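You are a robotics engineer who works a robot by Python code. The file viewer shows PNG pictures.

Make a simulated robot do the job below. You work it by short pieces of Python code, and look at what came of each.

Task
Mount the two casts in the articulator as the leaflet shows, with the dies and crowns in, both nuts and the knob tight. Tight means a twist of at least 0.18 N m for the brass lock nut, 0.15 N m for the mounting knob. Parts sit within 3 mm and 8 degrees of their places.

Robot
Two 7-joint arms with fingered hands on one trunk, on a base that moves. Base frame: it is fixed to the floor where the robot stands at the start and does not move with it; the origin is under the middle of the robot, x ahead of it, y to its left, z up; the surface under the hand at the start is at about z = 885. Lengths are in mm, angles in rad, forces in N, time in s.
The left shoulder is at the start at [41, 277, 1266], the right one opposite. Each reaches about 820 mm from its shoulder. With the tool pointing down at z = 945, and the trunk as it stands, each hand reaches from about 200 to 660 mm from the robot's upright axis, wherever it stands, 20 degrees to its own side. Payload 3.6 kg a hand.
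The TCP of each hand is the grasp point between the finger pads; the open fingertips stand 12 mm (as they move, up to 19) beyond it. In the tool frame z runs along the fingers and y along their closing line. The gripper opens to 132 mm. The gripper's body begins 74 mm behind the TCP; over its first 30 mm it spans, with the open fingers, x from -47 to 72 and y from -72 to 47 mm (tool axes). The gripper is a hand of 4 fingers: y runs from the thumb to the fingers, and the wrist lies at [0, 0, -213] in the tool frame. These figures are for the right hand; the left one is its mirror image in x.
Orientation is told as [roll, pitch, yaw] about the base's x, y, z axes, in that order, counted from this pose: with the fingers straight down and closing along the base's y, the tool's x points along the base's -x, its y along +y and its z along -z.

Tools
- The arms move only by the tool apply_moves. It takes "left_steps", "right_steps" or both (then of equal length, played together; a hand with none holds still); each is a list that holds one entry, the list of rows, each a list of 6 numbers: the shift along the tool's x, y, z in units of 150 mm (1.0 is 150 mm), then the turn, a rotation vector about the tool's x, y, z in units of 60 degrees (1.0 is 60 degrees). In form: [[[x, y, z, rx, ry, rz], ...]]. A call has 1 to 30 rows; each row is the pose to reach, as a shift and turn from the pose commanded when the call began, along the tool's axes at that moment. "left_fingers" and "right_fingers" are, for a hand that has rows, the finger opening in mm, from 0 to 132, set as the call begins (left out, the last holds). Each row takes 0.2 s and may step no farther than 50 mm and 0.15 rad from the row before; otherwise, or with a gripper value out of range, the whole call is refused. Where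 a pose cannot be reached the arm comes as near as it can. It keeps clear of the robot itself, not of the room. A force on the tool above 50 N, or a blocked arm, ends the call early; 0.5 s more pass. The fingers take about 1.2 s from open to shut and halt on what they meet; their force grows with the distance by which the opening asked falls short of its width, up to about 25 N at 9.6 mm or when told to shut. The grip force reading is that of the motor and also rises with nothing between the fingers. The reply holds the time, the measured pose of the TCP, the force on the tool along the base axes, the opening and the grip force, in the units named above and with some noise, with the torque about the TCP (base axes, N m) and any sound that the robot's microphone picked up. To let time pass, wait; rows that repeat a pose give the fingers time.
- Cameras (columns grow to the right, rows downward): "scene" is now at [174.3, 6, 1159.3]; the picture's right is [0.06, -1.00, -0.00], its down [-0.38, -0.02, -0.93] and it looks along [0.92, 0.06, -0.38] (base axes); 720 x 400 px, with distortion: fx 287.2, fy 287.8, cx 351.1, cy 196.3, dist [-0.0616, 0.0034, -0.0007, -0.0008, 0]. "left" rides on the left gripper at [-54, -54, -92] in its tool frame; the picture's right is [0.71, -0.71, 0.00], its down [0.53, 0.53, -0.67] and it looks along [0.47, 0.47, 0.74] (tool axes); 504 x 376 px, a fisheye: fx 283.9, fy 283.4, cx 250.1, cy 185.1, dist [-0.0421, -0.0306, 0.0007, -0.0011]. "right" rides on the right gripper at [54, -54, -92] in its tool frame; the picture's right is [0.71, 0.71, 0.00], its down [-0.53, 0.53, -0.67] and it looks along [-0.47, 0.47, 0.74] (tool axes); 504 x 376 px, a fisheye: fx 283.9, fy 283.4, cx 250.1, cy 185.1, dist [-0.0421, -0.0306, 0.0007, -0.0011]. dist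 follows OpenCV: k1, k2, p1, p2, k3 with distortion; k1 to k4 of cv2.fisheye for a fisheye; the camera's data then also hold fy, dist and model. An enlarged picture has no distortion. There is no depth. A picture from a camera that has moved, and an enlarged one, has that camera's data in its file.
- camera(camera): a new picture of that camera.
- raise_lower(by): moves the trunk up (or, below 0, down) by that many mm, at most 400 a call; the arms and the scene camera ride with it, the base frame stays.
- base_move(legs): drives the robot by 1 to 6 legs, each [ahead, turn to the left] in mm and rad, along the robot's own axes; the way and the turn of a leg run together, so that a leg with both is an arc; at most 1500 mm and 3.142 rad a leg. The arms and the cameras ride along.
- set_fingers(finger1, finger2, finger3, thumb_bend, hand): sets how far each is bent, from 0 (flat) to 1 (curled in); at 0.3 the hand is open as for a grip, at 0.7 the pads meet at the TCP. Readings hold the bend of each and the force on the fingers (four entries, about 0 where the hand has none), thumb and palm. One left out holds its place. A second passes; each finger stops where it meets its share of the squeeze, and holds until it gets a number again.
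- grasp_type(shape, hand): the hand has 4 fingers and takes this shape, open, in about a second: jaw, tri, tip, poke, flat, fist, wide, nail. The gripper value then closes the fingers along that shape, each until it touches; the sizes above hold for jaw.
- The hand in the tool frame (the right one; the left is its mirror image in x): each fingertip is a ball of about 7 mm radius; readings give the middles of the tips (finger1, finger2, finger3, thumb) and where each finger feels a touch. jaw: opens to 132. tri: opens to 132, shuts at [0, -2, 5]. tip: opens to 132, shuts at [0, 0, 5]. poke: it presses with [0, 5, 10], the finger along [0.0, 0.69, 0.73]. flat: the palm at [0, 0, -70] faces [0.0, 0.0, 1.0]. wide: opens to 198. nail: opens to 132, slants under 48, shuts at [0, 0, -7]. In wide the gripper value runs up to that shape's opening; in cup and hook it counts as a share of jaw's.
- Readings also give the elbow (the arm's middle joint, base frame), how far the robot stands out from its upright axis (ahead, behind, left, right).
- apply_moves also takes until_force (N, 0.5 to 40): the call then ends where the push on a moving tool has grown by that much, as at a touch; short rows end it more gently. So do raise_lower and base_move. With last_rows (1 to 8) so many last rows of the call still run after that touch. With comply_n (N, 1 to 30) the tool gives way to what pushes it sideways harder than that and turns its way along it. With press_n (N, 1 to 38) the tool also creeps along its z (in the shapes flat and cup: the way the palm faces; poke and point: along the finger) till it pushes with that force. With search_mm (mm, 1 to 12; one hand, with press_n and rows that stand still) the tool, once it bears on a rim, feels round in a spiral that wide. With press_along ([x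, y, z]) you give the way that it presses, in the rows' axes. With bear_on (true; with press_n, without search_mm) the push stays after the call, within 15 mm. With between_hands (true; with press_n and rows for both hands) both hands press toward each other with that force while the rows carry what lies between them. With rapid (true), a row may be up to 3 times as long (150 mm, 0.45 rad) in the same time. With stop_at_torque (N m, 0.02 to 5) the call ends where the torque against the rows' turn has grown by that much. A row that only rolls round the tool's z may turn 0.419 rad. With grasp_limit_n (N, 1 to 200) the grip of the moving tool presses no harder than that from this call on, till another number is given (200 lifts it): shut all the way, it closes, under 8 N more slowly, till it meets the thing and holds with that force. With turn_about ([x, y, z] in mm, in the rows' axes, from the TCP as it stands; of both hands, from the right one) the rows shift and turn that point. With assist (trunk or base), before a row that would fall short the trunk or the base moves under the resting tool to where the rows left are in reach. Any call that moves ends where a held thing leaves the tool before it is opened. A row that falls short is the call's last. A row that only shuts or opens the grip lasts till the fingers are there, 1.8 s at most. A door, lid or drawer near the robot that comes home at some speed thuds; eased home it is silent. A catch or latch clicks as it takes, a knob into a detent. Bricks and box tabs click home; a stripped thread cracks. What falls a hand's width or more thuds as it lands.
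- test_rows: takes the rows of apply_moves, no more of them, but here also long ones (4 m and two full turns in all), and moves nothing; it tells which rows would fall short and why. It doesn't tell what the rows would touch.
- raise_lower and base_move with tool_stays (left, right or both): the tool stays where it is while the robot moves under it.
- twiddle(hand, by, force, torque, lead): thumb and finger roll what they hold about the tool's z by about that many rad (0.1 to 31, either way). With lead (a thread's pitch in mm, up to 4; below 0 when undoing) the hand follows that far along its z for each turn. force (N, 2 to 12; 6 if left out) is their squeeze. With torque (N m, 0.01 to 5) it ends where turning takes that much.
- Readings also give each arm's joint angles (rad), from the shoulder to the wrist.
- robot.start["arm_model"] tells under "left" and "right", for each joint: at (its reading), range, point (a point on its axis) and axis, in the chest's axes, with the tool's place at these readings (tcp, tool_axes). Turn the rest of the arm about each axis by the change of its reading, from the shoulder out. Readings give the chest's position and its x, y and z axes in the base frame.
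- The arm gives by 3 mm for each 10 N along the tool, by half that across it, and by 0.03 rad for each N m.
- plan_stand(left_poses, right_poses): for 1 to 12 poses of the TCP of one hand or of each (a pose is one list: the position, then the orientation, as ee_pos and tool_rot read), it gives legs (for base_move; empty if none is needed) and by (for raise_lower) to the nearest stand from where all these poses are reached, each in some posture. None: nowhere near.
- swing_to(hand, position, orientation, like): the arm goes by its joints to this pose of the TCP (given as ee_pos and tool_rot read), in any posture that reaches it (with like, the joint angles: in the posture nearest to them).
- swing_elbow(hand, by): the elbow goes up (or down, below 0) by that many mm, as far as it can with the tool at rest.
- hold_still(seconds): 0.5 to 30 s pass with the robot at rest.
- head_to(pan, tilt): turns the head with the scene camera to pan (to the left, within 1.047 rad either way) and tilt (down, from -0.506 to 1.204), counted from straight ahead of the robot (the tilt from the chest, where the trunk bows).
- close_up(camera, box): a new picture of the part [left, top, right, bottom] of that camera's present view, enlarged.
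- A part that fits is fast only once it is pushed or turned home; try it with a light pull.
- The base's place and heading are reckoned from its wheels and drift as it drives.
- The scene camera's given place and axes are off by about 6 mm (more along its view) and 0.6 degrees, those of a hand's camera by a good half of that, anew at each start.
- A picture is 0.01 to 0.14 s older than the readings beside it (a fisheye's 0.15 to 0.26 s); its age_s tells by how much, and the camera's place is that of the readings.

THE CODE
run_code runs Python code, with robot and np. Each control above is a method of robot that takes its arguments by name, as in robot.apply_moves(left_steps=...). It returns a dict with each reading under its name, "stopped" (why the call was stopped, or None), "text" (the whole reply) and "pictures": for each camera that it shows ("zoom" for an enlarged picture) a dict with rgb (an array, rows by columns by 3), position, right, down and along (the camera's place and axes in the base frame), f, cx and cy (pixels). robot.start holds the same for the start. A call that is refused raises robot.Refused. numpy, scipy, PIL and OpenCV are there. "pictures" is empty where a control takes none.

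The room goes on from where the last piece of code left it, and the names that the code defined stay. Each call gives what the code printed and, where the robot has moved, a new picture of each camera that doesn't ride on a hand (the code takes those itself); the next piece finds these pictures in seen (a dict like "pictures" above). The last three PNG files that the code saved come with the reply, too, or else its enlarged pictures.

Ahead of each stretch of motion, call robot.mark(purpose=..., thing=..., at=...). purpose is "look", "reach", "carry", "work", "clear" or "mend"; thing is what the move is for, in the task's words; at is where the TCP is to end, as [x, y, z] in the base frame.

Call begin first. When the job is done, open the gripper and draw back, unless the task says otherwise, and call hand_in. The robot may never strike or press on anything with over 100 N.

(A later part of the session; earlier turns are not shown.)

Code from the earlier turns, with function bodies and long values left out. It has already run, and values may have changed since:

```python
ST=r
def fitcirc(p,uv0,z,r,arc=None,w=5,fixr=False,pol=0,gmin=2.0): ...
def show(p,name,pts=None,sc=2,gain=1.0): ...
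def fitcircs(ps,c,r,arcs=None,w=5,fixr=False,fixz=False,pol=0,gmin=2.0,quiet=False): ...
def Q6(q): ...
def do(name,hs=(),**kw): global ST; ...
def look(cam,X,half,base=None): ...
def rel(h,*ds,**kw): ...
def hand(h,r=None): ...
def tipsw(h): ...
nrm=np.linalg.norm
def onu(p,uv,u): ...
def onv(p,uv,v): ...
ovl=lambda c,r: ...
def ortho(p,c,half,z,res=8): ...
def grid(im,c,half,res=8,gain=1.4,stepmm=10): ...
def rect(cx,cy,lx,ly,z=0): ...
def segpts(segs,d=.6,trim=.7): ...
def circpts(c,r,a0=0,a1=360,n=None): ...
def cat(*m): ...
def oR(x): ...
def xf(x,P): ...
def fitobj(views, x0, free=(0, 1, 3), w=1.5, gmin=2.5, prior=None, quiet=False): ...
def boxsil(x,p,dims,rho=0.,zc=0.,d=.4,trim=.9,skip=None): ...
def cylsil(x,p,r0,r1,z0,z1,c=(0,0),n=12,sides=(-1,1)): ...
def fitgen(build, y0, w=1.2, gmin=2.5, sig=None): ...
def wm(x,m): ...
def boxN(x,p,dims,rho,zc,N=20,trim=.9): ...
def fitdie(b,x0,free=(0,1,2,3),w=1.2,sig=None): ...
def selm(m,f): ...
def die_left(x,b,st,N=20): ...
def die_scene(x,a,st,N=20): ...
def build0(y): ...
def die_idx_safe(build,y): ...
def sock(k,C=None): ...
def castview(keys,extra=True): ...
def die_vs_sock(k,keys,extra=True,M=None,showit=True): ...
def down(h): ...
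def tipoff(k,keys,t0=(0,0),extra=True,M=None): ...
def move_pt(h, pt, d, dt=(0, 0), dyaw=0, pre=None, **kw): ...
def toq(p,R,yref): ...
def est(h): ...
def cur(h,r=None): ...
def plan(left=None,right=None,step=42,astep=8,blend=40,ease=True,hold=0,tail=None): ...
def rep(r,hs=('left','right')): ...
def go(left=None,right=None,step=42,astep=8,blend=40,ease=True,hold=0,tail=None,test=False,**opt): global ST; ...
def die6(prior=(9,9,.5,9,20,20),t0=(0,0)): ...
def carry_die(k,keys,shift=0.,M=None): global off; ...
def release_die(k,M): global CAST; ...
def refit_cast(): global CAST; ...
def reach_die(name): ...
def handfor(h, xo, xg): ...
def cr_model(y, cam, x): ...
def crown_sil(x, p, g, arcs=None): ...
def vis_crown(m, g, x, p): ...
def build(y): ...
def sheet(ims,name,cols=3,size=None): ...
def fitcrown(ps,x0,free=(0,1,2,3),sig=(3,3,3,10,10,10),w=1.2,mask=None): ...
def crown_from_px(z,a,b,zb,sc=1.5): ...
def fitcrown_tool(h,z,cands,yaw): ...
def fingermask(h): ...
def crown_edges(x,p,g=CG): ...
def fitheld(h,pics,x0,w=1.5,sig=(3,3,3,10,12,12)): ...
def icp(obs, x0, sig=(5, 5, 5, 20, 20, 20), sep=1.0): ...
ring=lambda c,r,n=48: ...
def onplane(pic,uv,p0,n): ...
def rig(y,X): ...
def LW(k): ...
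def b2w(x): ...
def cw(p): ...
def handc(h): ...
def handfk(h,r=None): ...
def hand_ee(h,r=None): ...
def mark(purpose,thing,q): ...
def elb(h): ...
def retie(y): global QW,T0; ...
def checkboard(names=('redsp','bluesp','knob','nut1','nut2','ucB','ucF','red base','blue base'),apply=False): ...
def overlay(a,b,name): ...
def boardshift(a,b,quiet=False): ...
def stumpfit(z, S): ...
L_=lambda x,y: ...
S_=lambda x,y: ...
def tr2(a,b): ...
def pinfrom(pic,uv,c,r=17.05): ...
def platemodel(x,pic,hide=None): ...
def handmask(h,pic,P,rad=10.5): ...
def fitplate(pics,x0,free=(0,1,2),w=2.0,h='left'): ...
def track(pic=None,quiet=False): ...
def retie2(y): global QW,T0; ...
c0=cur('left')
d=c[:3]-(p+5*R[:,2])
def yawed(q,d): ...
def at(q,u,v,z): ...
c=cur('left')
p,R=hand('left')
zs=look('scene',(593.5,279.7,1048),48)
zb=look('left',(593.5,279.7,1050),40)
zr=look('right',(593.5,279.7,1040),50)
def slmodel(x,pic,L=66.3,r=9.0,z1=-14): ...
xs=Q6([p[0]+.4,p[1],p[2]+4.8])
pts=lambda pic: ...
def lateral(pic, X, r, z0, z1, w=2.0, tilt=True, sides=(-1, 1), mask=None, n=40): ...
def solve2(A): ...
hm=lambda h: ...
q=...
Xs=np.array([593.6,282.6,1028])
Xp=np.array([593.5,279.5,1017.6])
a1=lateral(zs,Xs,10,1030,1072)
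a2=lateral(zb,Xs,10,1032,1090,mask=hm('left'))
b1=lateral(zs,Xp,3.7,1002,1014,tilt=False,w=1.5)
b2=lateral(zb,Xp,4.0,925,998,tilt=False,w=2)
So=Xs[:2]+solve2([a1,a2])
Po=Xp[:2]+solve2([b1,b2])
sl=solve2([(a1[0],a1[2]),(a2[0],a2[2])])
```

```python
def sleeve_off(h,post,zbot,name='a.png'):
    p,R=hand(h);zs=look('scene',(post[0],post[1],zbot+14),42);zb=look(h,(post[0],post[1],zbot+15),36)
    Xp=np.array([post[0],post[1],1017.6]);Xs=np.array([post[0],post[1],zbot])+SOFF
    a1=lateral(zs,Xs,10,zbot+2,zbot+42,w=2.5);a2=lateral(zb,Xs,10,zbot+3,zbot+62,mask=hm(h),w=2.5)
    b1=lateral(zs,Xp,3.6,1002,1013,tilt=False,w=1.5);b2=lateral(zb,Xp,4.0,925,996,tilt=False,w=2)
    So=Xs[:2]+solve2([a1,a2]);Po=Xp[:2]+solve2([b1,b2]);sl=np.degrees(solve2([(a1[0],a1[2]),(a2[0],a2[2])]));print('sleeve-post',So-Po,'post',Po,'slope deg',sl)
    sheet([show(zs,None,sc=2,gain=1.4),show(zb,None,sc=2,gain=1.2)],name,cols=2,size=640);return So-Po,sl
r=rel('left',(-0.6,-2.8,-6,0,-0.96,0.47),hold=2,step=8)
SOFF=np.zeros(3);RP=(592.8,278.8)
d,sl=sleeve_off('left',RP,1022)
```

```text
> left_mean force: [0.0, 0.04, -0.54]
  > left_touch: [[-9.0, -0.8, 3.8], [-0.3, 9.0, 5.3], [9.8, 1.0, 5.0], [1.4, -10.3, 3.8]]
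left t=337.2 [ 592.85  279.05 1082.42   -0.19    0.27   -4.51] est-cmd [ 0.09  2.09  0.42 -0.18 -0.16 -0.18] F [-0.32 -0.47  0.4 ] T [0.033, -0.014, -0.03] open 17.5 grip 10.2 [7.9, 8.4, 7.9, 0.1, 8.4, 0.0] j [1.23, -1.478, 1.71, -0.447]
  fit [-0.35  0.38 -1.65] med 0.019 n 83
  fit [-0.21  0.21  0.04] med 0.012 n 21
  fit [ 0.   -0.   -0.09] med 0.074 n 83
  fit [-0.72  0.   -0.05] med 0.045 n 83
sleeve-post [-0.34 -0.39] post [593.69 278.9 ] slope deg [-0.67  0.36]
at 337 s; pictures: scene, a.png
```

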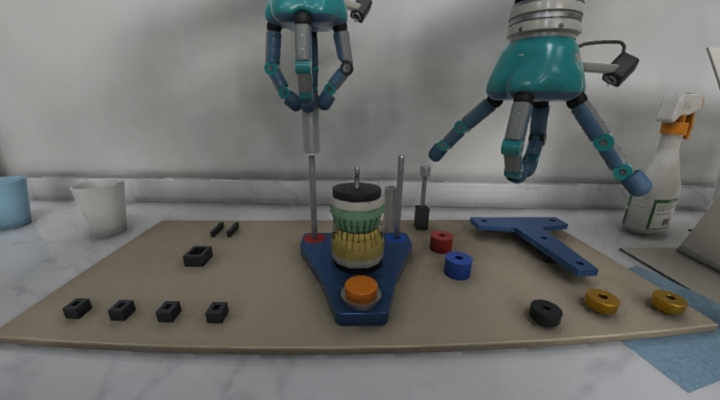

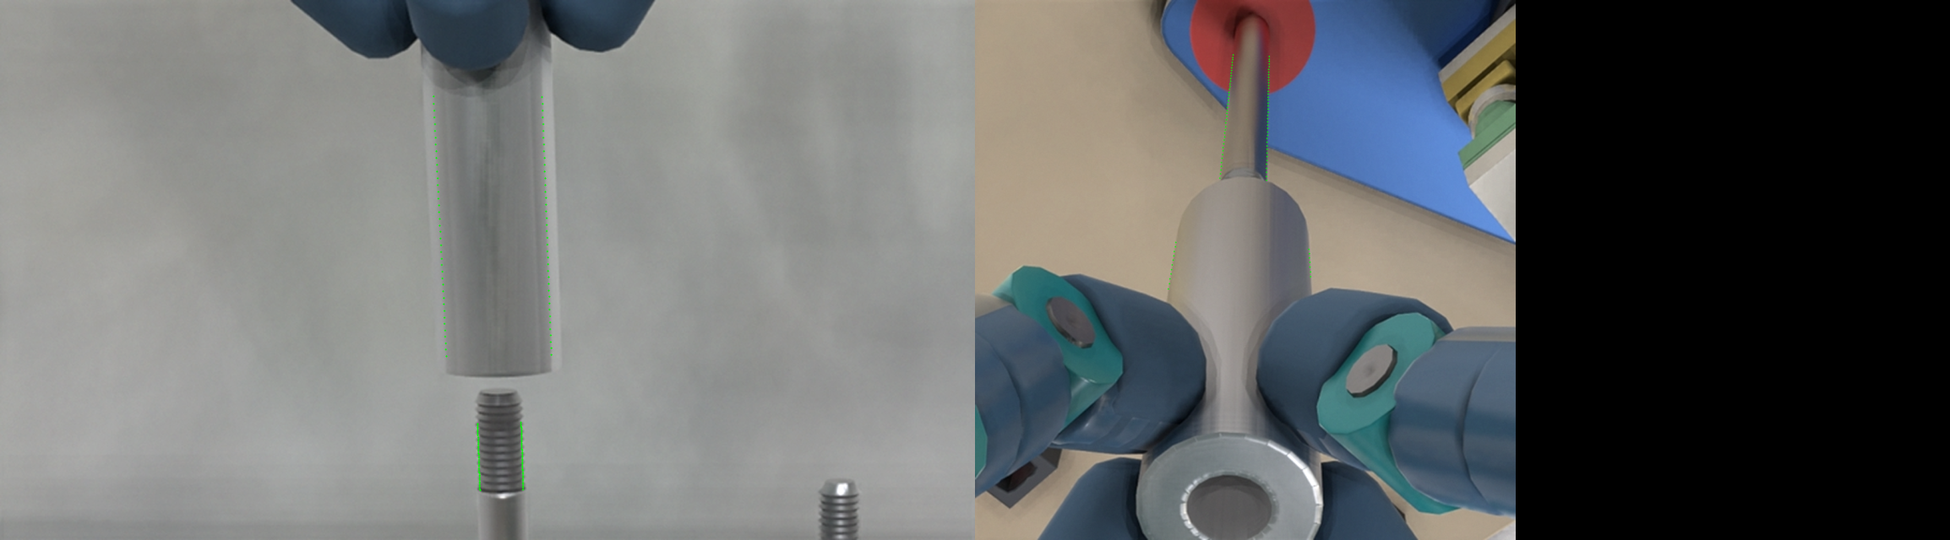

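```python
c=cur('left')
r=go(left=[c+Q6((0.2,0.25,-3)),c+Q6((0.2,0.25,-22))],step=3.5,blend=1,until_force=3)
if not r.get('stopped'):
    r=rel('left',(0,0,-86),step=7,tail=[3,3,3],until_force=5,comply_n=2)
print(ST['left_finger forces']);track()
zs=look('scene',(593,279,945),50);show(zs,'a.png',sc=2,gain=1.5)
```

```text
STOPPED: stopped in row 8 (left hand): the force on the tool changed by as much as was asked; the commanded pose now lies on the row's line, as far along as the tool got
  > left_touch: [[-10.0, -0.9, 4.0], [-1.2, 8.8, 5.0], [9.8, 1.2, 5.4], [0.5, -9.6, 4.4]]
left t=339.5 [ 594.32  278.49 1062.53   -0.2     0.34   -4.49] est-cmd [ 1.36  1.28  2.53 -0.18 -0.09 -0.16] F [-0.71 -0.54 -0.2 ] T [0.01, 0.053, 0.01] open 17.3 grip 9.9 [7.9, 8.4, 8.5, 0.0, 8.7, 0.0] j [1.246, -1.499, 1.679, -0.438]
[7.9, 8.4, 8.5, 0.0, 8.7, 0.0]
board step [ 0.01 -0.02 -0.01] 13 total [16.11 -3.24] 2.67 deg
at 339 s; pictures: scene, a.png
```

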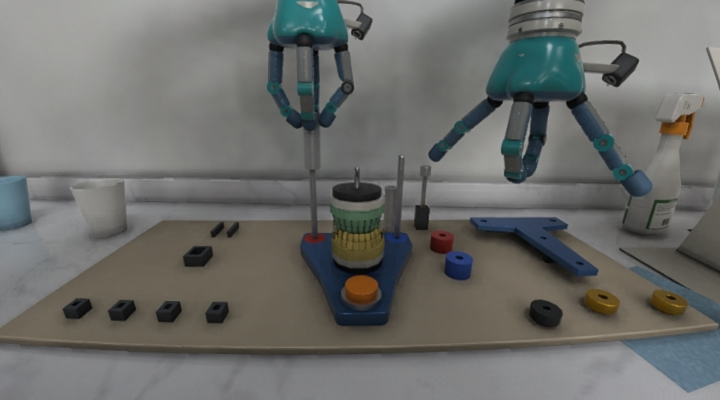

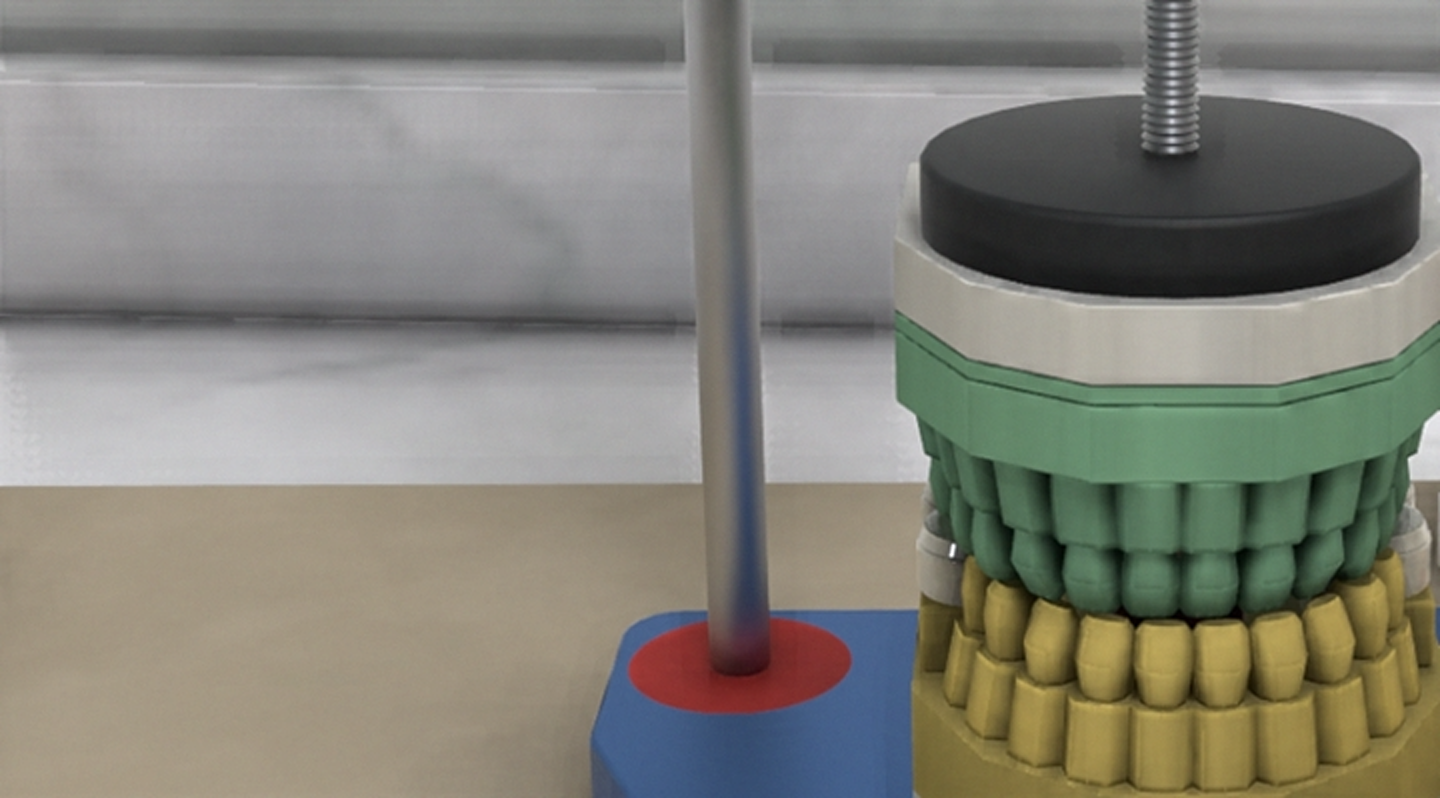

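```python
import inspect
print(cur('left'), est('left'))
print(cur('right'), est('right'))
```

```text
[ 594.29  278.53 1062.53   -0.18    0.34   -4.49] [ 594.29  278.53 1062.53   -0.18    0.34   -4.49]
[ 517.5    62.27 1010.     44.68    0.      0.  ] [ 516.49   60.93 1008.6    44.8    -0.36    0.15]
at 339 s; pictures: none, as the robot has not moved
```

```python
q=cur('left').copy();q[2]=969
mark('carry','grey sleeve',q)
r=rel('left',(0,0,-84),step=9,tail=[3,3,3,3,2],until_force=5,comply_n=2)
print(est('left'))
a=look('scene',(593,279,960),80);b=look('right',(593,279,950),70)
sheet([show(a,None,sc=2,gain=1.4),show(b,None,sc=2,gain=1.2)],'a.png',cols=2,size=640)
```

```text
STOPPED: stopped in row 16 (left hand): the force on the tool changed by as much as was asked; the commanded pose now lies on the row's line, as far along as the tool got
  > left_touch: [[-10.0, -0.8, 3.9], [-0.7, 9.5, 4.0], [9.7, 0.0, 4.8], [1.5, -9.5, 4.7]]
left t=344.7 [593.91 277.94 967.14  -0.16   0.25  -4.65] est-cmd [-0.39 -0.59  2.61  0.02 -0.09 -0.16] F [ 0.85 -0.76  1.7 ] T [0.007, -0.039, -0.04] open 17.5 grip 10.0 [8.5, 9.0, 8.7, 0.0, 8.7, 0.0] j [1.307, -1.604, 1.534, -0.4]
[593.91 277.94 967.14  -0.16   0.25  -4.65]
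at 345 s; pictures: scene, a.png
```

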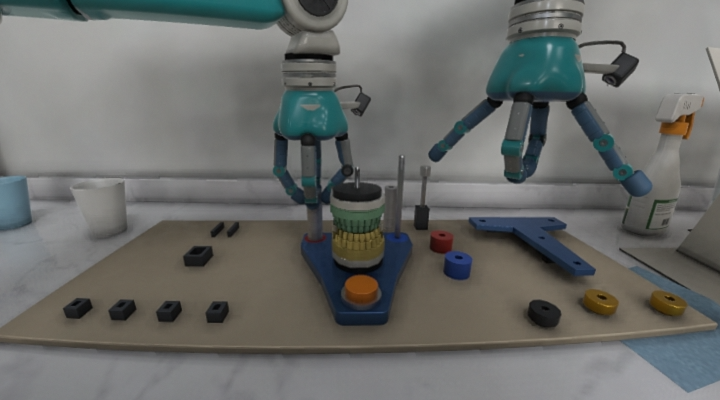

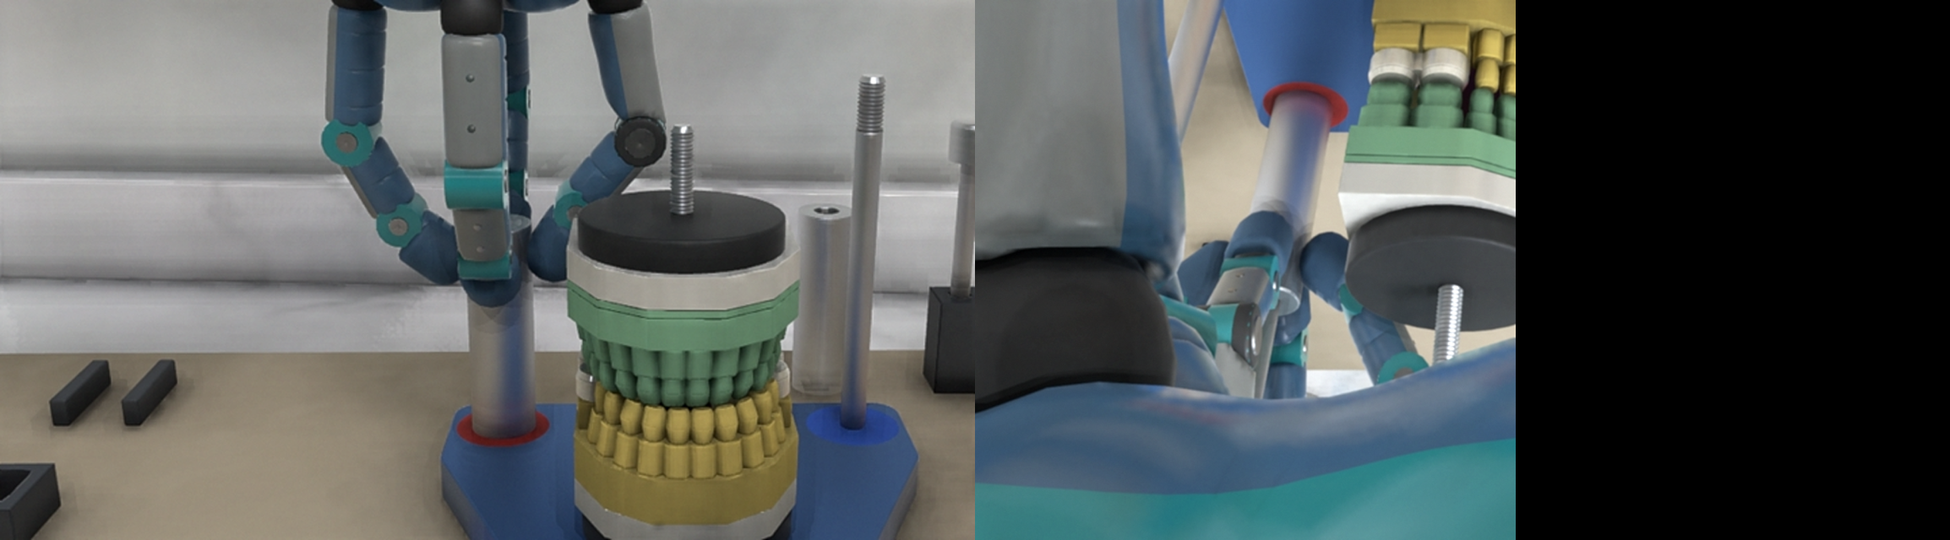

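```python
q=cur('left').copy()
mark('clear','grey sleeve',(550,440,1065))
r=go(left=[q,at(q,q[0],q[1],q[2]+1)],left_fingers=30,hold=1)
r=go(left=[at(q,593.3,279,1042)],step=28)
mark('reach','second grey sleeve',(657,169,1035))
do('grasp_type',('right',),shape='jaw',hand='right')
Lp=(550,445,1065,135,0,0)
Rh=(656.9,169,1036,45,1.5,-4.7)
go(left=[(575,370,1065,60,0,-1),Lp],right=[(560,85,1045,45,0,-1),Rh],test=True)
```

```text
left t=345.6 [593.86 277.82 967.67  -0.23   0.27  -4.58] est-cmd [-0.05 -0.12 -0.47 -0.07  0.03  0.07] F [ 0.18  0.14 -0.3 ] T [-0.01, -0.002, -0.01] open 28.4 grip 0.1 [0.0, 0.0, 0.0, 0.0, 0.0, 0.0] j [1.307, -1.602, 1.536, -0.401]
left t=346.9 [ 593.61  280.43 1039.28   -0.17    0.28   -4.55] est-cmd [ 0.31  1.43 -2.72 -0.01  0.03  0.09] F [-0.24 -0.35 -0.1 ] T [-0.006, 0.029, 0.0] open 31.4 grip 0.1 [0.1, 0.0, 0.1, 0.0, 0.0, 0.0] j [1.281, -1.52, 1.642, -0.422]
right t=347.8 [ 516.59   60.8  1008.74   44.8    -0.28    0.12] est-cmd [-0.91 -1.47 -1.26  0.12 -0.28  0.12] F [-0.15 -1.35  0.  ] T [0.004, -0.02, 0.03] open 130.4 grip 0.0 [0.1, 0.0, 0.0, 0.0, 0.0, 0.1] j [1.784, 2.049, -1.166, -1.325]
rows 19 every row is in reach
at 348 s; pictures: scene
```

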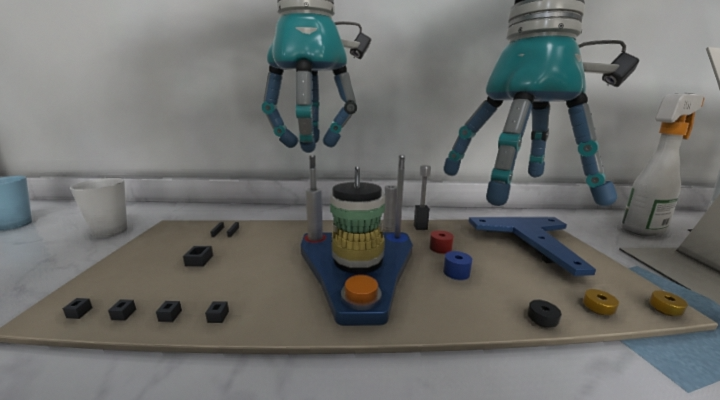

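```python
track()
r=go(left=[(575,370,1065,60,0,-1),Lp],right=[(545,78,1045,45,0,-1),Rh],left_fingers=132,right_fingers=34,hold=2)
print(elb('right'),elb('left'))
a=look('scene',(657,169,950),70);b=look('right',(657,169,950),50);c=look('left',(593,220,1000),90)
sheet([show(a,None,sc=2,gain=1.4),show(b,None,sc=2,gain=1.2),show(c,None,sc=2,gain=1.2)],'a.png',cols=3,size=600)
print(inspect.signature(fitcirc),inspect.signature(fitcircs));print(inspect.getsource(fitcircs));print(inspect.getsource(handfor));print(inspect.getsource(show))
```

```text
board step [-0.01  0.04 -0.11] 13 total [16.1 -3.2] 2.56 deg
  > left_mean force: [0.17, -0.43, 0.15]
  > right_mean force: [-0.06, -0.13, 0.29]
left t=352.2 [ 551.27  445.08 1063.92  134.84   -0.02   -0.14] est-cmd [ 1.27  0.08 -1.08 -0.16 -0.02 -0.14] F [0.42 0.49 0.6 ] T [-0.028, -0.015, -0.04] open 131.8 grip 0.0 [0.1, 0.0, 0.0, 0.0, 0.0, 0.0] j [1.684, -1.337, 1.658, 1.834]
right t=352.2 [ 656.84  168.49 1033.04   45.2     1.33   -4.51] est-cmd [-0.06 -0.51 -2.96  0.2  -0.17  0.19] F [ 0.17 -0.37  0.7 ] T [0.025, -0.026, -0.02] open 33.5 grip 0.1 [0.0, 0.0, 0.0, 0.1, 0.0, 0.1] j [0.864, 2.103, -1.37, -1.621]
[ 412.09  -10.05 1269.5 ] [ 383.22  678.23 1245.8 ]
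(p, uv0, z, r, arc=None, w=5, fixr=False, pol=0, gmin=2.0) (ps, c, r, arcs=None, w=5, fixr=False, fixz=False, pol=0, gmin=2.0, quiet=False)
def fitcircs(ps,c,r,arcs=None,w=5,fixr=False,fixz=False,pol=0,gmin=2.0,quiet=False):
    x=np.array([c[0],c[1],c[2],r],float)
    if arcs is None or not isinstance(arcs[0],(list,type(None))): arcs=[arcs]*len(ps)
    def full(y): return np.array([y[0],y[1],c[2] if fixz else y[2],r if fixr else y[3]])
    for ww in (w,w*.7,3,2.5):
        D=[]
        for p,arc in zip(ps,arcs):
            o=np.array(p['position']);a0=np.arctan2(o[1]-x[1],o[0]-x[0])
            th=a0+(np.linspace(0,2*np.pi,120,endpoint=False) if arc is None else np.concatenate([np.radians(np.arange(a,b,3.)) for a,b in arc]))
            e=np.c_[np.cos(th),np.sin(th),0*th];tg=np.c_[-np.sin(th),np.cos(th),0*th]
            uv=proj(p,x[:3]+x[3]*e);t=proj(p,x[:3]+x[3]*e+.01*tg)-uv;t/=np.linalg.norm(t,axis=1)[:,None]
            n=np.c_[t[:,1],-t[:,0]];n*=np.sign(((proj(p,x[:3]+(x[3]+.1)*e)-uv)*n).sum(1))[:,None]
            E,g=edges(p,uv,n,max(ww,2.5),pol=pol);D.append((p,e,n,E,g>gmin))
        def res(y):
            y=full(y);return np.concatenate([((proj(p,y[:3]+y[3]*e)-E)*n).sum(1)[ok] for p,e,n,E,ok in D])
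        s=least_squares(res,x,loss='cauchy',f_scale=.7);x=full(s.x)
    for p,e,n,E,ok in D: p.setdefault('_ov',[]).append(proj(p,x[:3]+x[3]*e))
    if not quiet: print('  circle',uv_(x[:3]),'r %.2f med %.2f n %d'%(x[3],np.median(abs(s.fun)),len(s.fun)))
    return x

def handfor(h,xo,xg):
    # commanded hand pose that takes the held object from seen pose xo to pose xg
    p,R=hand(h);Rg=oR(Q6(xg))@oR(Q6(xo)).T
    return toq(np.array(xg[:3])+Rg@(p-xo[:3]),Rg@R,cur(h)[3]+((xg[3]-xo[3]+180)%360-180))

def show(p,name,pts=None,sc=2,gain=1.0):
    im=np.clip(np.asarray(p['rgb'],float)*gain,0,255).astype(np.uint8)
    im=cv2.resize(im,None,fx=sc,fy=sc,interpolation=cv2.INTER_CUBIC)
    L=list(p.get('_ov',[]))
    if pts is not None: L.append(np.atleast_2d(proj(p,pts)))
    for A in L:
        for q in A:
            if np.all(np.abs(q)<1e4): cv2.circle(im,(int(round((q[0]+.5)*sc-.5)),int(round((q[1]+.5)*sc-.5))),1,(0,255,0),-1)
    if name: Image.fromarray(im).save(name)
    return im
at 352 s; pictures: scene, a.png
```

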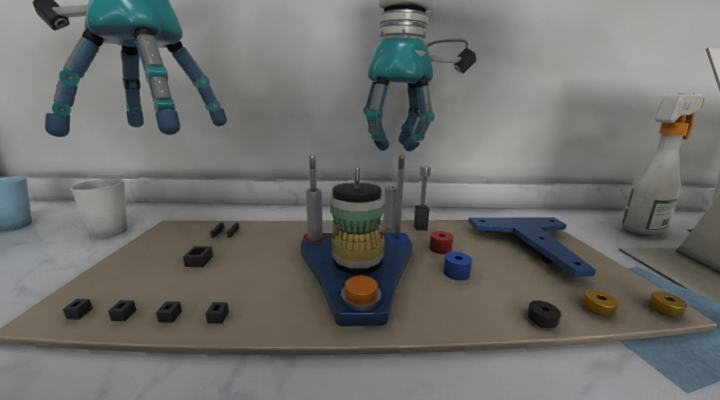

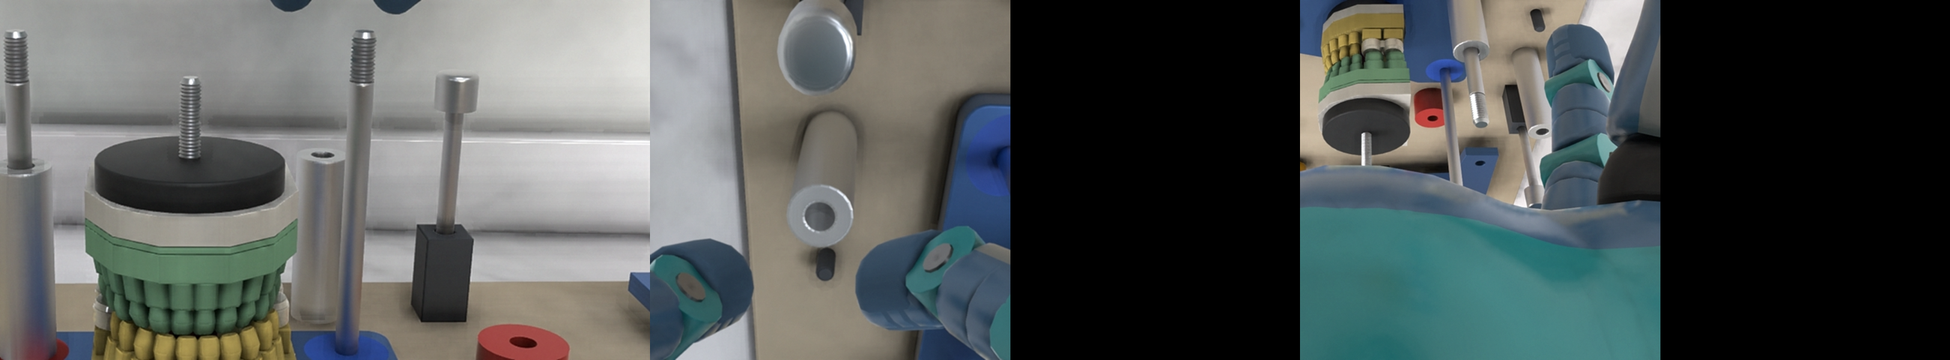

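```python
a=look('scene',(657,169,950),30);b=look('right',(657,169,959),25)
x=fitcircs([b],(657,169,959.6),10,fixz=True)
x2=fitcircs([b],x[:3],4.5,fixz=True,w=3)
x3=fitcircs([a,b],x[:3],4.5,w=3,fixr=True)
sheet([show(a,None,sc=2,gain=1.4),show(b,None,sc=2,gain=1.2)],'a.png',cols=2,size=600)
print(tipsw('right'))
go(right=[(657,169,956,45,1.5,-4.7)],test=True)
```

```text
circle [657.98 168.94 959.6 ] r 9.63 med 0.32 n 109
  circle [658.41 168.93 959.6 ] r 4.56 med 0.11 n 120
  circle [658.38 168.78 959.9 ] r 4.50 med 0.17 n 233
[[ 639.57  151.32 1025.96]
 [ 640.71  184.55 1026.63]
 [ 674.81  185.25 1030.44]
 [ 673.97  151.6  1029.59]]
rows 2 every row is in reach
at 352 s; pictures: scene, a.png
```

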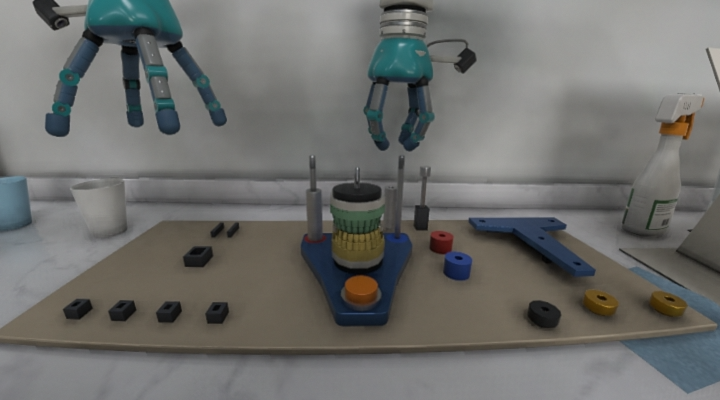

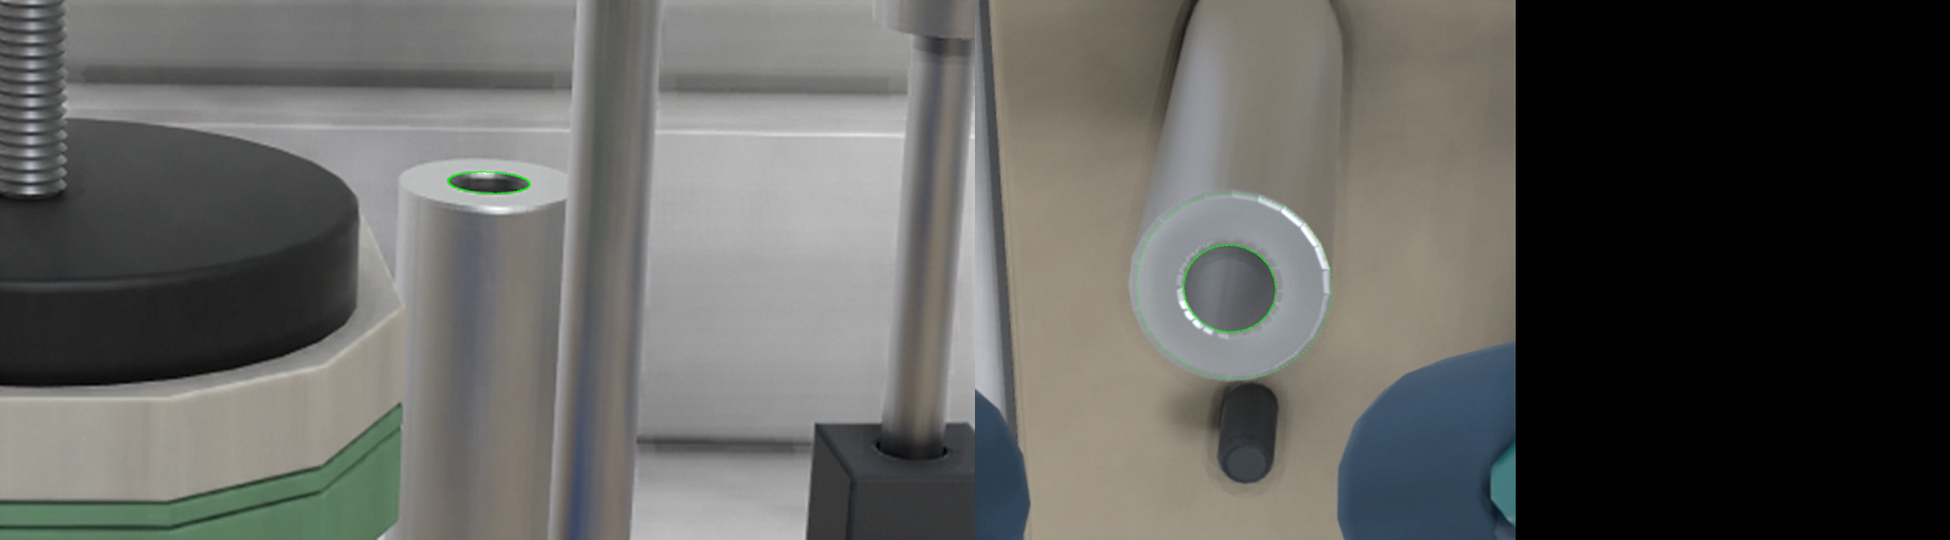

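```python
G=(658.0,168.9,955.5,45,1.2,-4.0)
mark('reach','second grey sleeve',G)
r=go(right=[G],step=22,hold=1)
print(tipsw('right').mean(0),elb('right'))
r=rel('right',(0,0,0),right_fingers=0,grasp_limit_n=10,hold=4)
a=look('scene',(657,169,950),70);b=look('right',(657,169,950),50)
sheet([show(a,None,sc=2,gain=1.4),show(b,None,sc=2,gain=1.2)],'a.png',cols=2,size=600)
```

```text
right t=353.8 [657.4  168.78 953.08  45.18   0.87  -4.14] est-cmd [-0.6  -0.12 -2.42  0.18 -0.33 -0.14] F [-0.23  0.16 -0.5 ] T [-0.008, -0.012, 0.01] open 33.5 grip 0.0 [0.0, 0.1, 0.0, 0.0, 0.1, 0.0] j [0.874, 2.063, -1.248, -1.599]
[657.79 168.43 948.19] [ 417.54   -8.2  1226.7 ]
  > right_mean force: [-0.04, -0.13, 0.13]
  > right_touch: [[10.7, 0.5, 5.1], [0.6, 10.7, 5.2], [-9.3, -0.1, 5.0], [0.9, -8.9, 4.5]]
right t=355.7 [657.35 168.53 953.22  45.2    0.84  -4.1 ] est-cmd [-0.65 -0.37 -2.28  0.2  -0.36 -0.1 ] F [-0.09  0.49 -0.6 ] T [0.035, -0.024, 0.01] open 15.3 grip 10.4 [9.0, 9.9, 8.3, 0.1, 8.5, 0.1] j [0.874, 2.063, -1.25, -1.6]
at 356 s; pictures: scene, a.png
```

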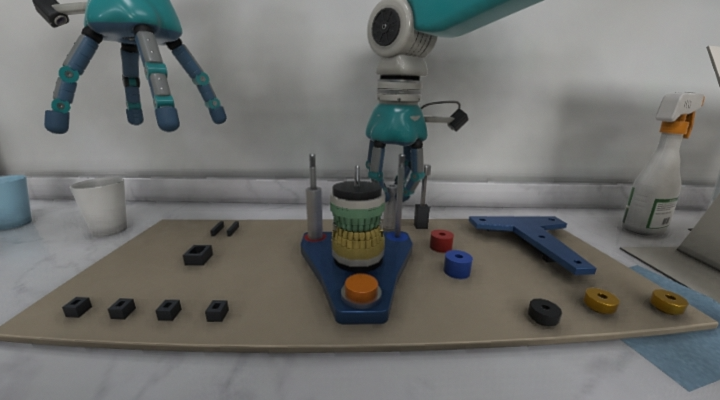

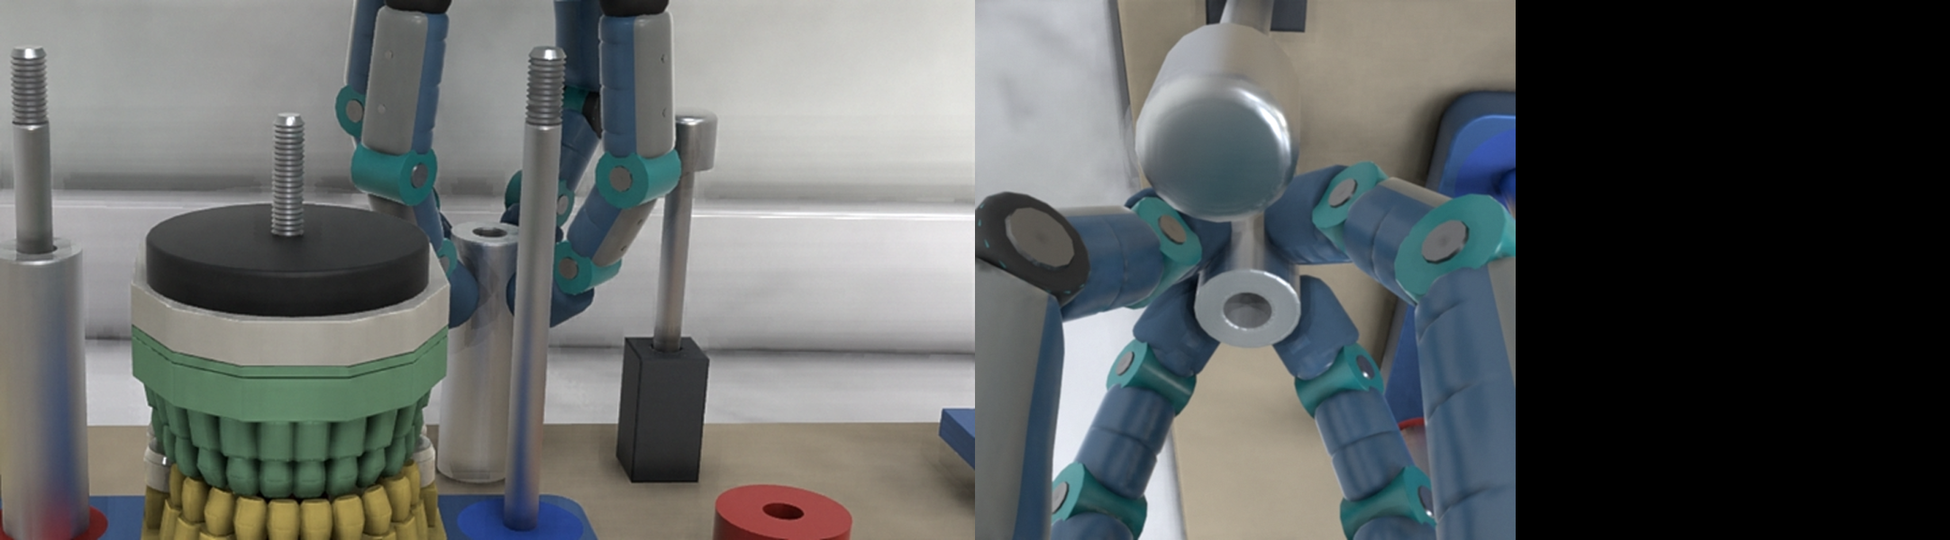

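```python
track()
q=cur('right').copy();e=est('right');print(q,e)
q90=yawed(q,45)
mark('carry','second grey sleeve',(592.8,169.3,968))
r=go(right=[at(q,q[0],q[1],1045),at(yawed(q,15),q[0]-6,q[1],1092),at(q90,592.4,169.3,1089)],step=24,blend=25,hold=2)
print(elb('right'))
print(SOFF)
p,R=hand('right');zb=p[2]-60
off,sl=sleeve_off('right',(592.8,169.3),zb)
```

```text
board step [ 0.06  0.1  -0.01] 13 total [16.16 -3.1 ] 2.55 deg
[657.94 168.81 955.5   45.01   1.2   -4.  ] [657.29 168.44 953.22  45.21   0.84  -4.1 ]
  > right_mean force: [-0.03, 0.0, -0.54]
  > right_touch: [[10.9, 1.2, 5.0], [0.3, 10.1, 4.3], [-8.5, -1.3, 4.7], [1.7, -9.0, 5.8]]
right t=358.8 [ 591.54  167.21 1086.74   90.16    3.15   -1.72] est-cmd [-0.86 -2.09 -2.26  0.15 -0.53  0.26] F [-0.18 -0.14  0.  ] T [0.0, 0.0, 0.03] open 15.0 grip 9.8 [8.8, 9.4, 8.3, 0.1, 8.5, 0.0] j [1.208, 2.114, -1.422, -2.22]
[ 394.05  -61.21 1309.9 ]
[0. 0. 0.]
  fit [-0.92 -0.71 -0.55] med 0.024 n 83
  fit [1.95 0.81 0.17] med 0.013 n 25
  fit [-0.8   0.   -0.14] med 0.070 n 83
  fit [0.77 0.   0.02] med 0.026 n 83
sleeve-post [-1.7   0.22] post [592.41 168.56] slope deg [-0.63 -0.7 ]
at 359 s; pictures: scene, a.png
```

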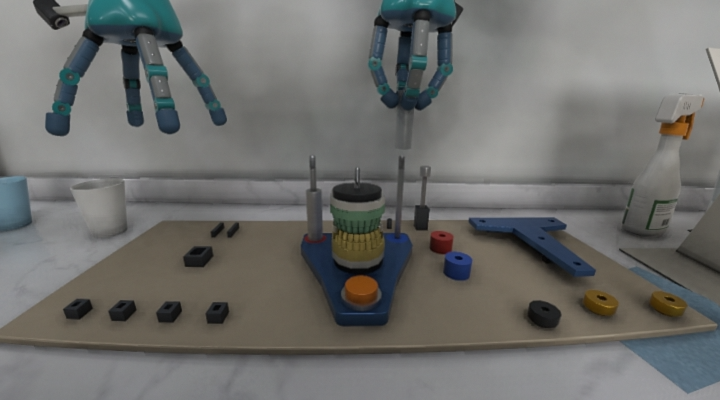

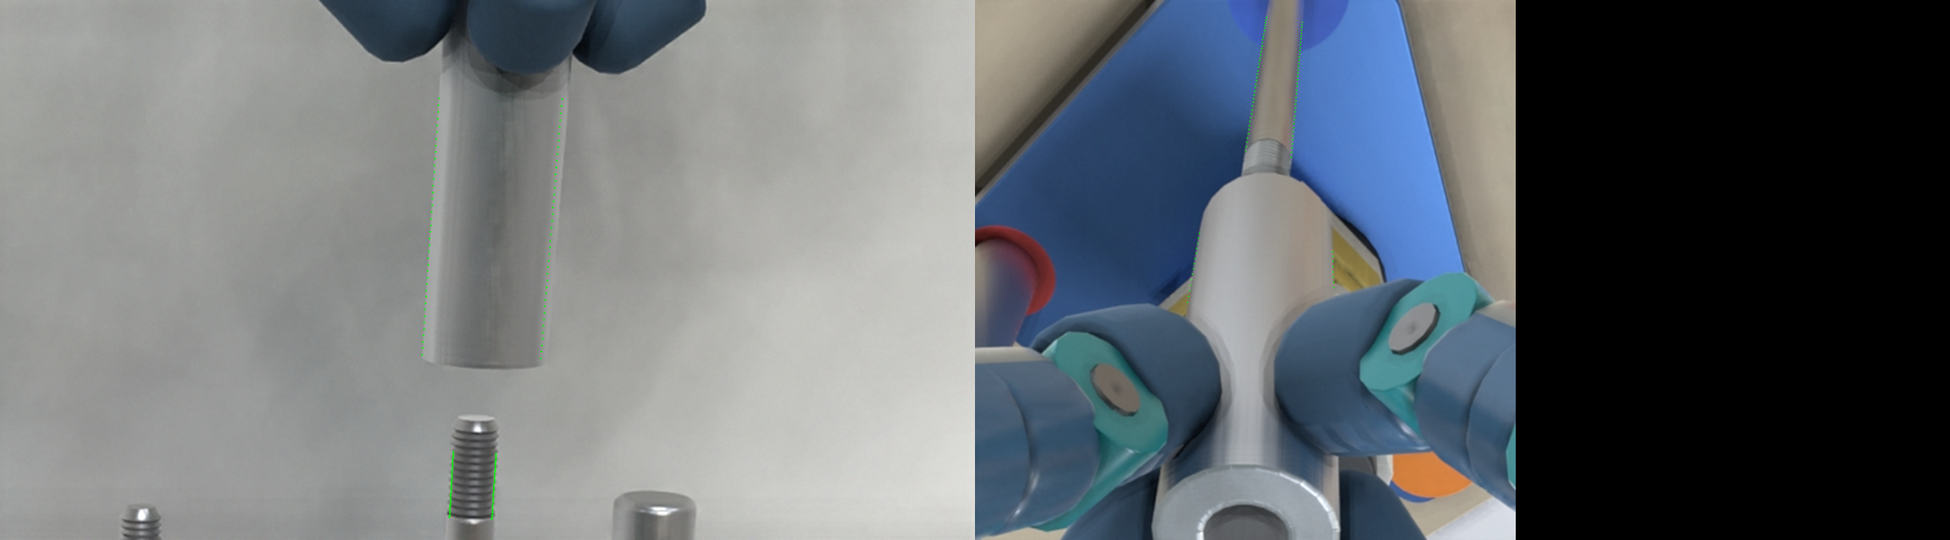

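```python
r=rel('right',(1.2,0.6,-4,0,-0.4,0.4),step=4,tail=[2,2,2,2,3,3,4,4,4],until_force=3)
p,R=hand('right');print(p[2]-60)
a=look('scene',(593,169,1020),50);b=look('right',(593,169,1010),40)
sheet([show(a,None,sc=2,gain=1.4),show(b,None,sc=2,gain=1.2)],'a.png',cols=2,size=600)
```

```text
> right_touch: [[9.9, 0.5, 4.8], [-1.6, 10.7, 5.1], [-9.3, -1.1, 5.3], [1.0, -10.5, 4.4]]
right t=361.5 [ 593.29  168.55 1056.38   90.07    3.11   -1.68] est-cmd [-0.31 -1.35 -2.62  0.06 -0.17 -0.1 ] F [-0.05 -1.33 -0.6 ] T [-0.002, 0.01, 0.0] open 15.1 grip 7.1 [8.9, 9.7, 8.7, 0.0, 8.9, 0.1] j [1.241, 2.073, -1.372, -2.196]
996.3813396901542
at 361 s; pictures: scene, a.png
```

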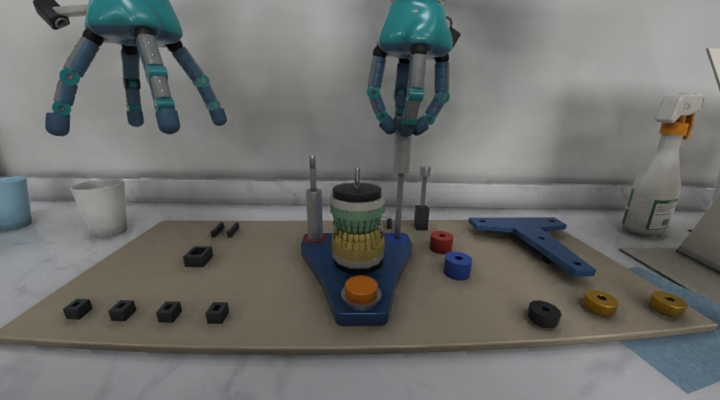

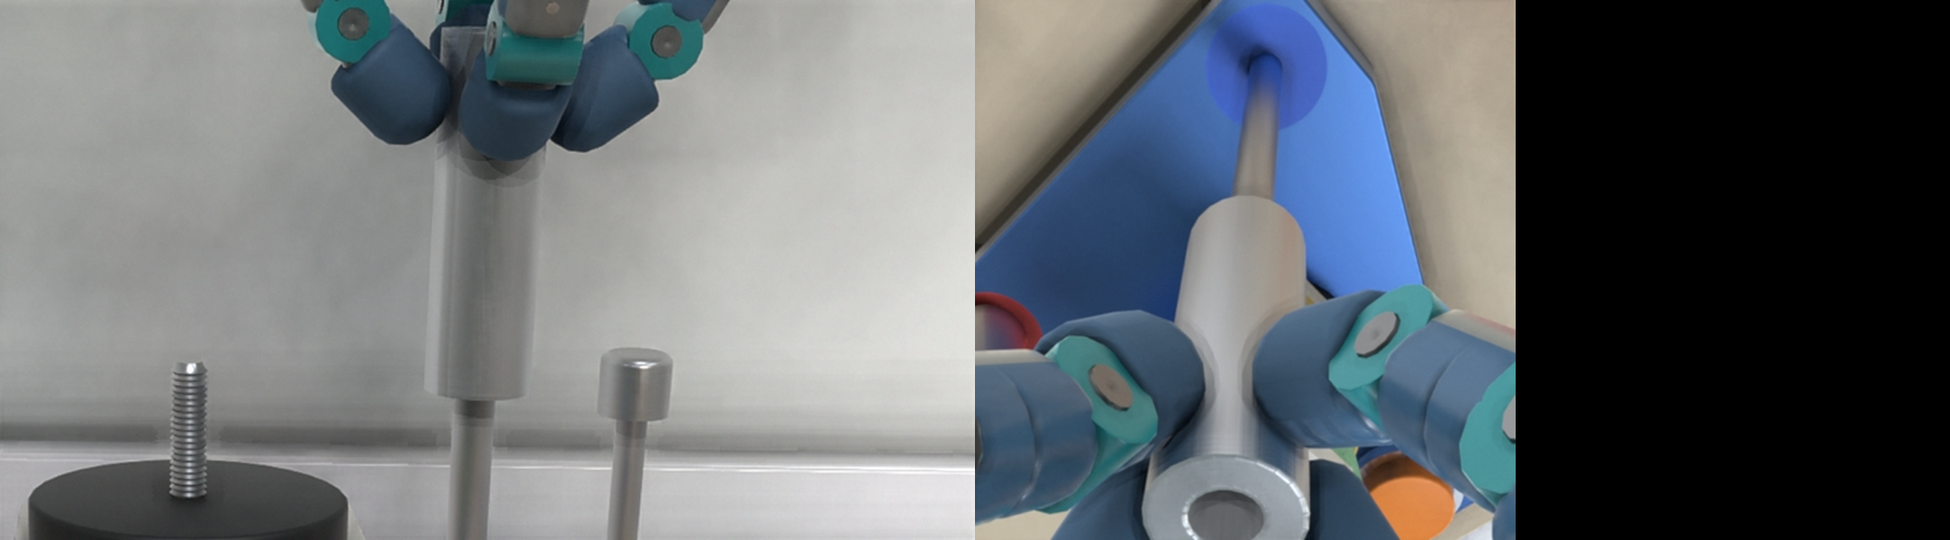

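```python
r=rel('right',(0,0,-79),step=9,tail=[3,3,3,2,2,2],until_force=5,comply_n=2)
p,R=hand('right');print(p[2]-60,elb('right'))
a=look('scene',(593,169,950),70);b=look('left',(593,169,950),60)
sheet([show(a,None,sc=2,gain=1.4),show(b,None,sc=2,gain=1.2)],'a.png',cols=2,size=600)
```

```text
STOPPED: stopped in row 17 (right hand): the force on the tool changed by as much as was asked; the commanded pose now lies on the row's line, as far along as the tool got
  > right_touch: [[10.0, 0.6, 5.5], [-1.2, 9.5, 4.1], [-9.1, -1.1, 4.7], [0.5, -9.1, 5.3]]
right t=366.7 [592.32 168.23 965.25  90.09   3.15  -1.7 ] est-cmd [-1.28 -1.67  0.25  0.08 -0.13 -0.13] F [-0.37 -0.17  2.5 ] T [-0.018, -0.014, -0.01] open 15.3 grip 9.3 [8.4, 9.2, 8.7, 0.0, 9.5, 0.1] j [1.295, 1.946, -1.232, -2.14]
905.2539693819792 [ 413.05  -61.58 1249.2 ]
at 367 s; pictures: scene, a.png
```

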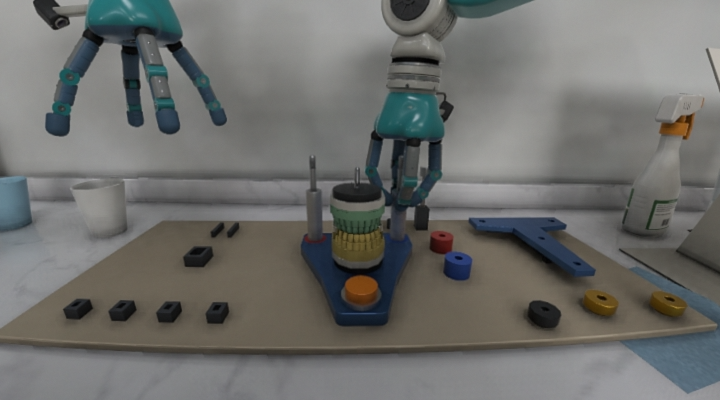

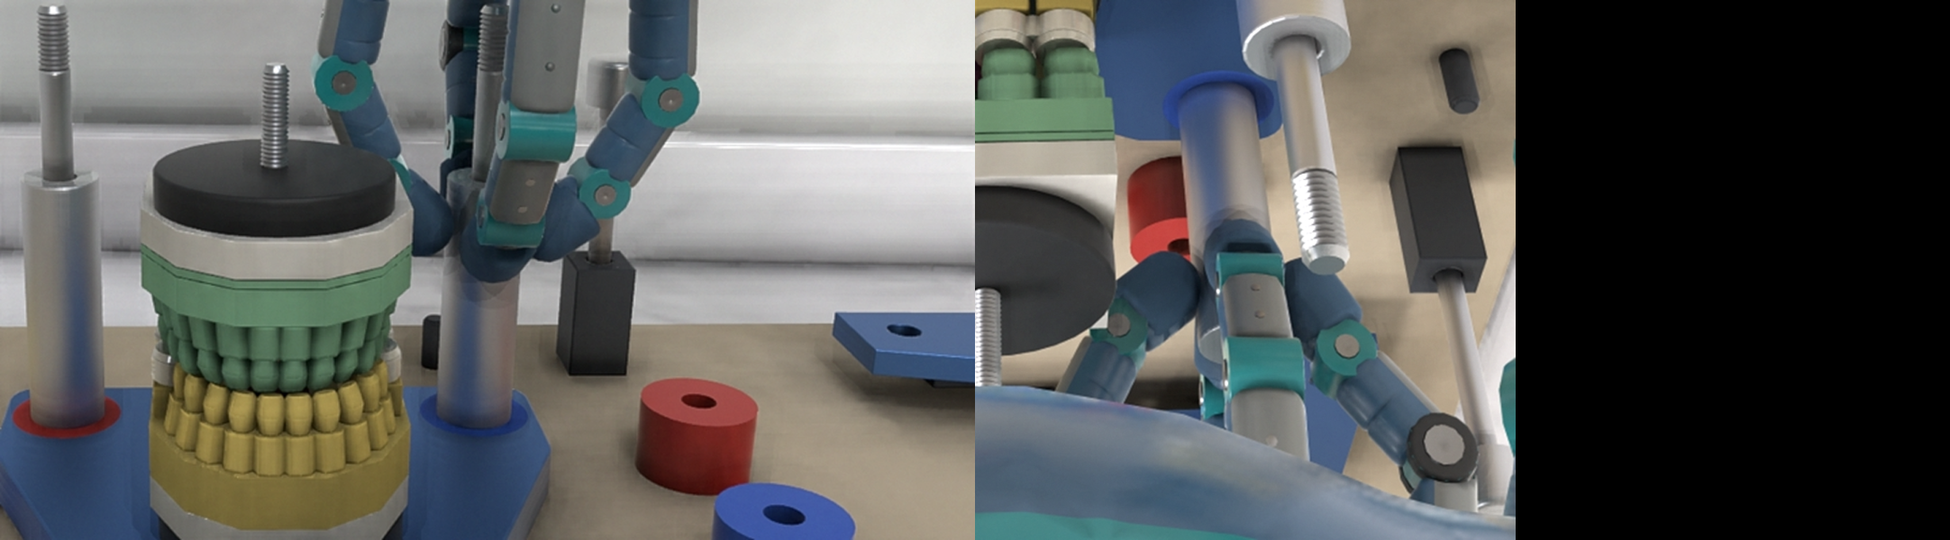

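```python
for y in (0,90):
    for tl in ((0,0),(2,-2)):
        go(right=[(593,279,1045,y,*tl),(593,279,991,y,*tl)],test=True)
a=look('scene',(560,110,905),55)
xr=fitcircs([a],(587.5,109.6,913.3),15,fixz=True,fixr=True,arcs=[(100,260)]);xr2=fitcircs([a],xr[:3],4.5,fixz=True,w=3)
xb=fitcircs([a],(527.4,109.9,913.3),15,fixz=True,fixr=True,arcs=[(100,260)]);xb2=fitcircs([a],xb[:3],4.5,fixz=True,w=3)
show(a,'a.png',sc=2,gain=1.4);
```

```text
rows 14 every row is in reach
rows 14 every row is in reach
rows 5 every row is in reach
rows 5 every row is in reach
  circle [588.59 108.97 913.3 ] r 15.00 med 0.04 n 54
  circle [588.65 108.98 913.3 ] r 4.43 med 0.04 n 120
  circle [528.53 109.43 913.3 ] r 15.00 med 0.07 n 54
  circle [528.48 109.36 913.3 ] r 4.47 med 0.05 n 120
at 367 s; pictures: scene, a.png
```

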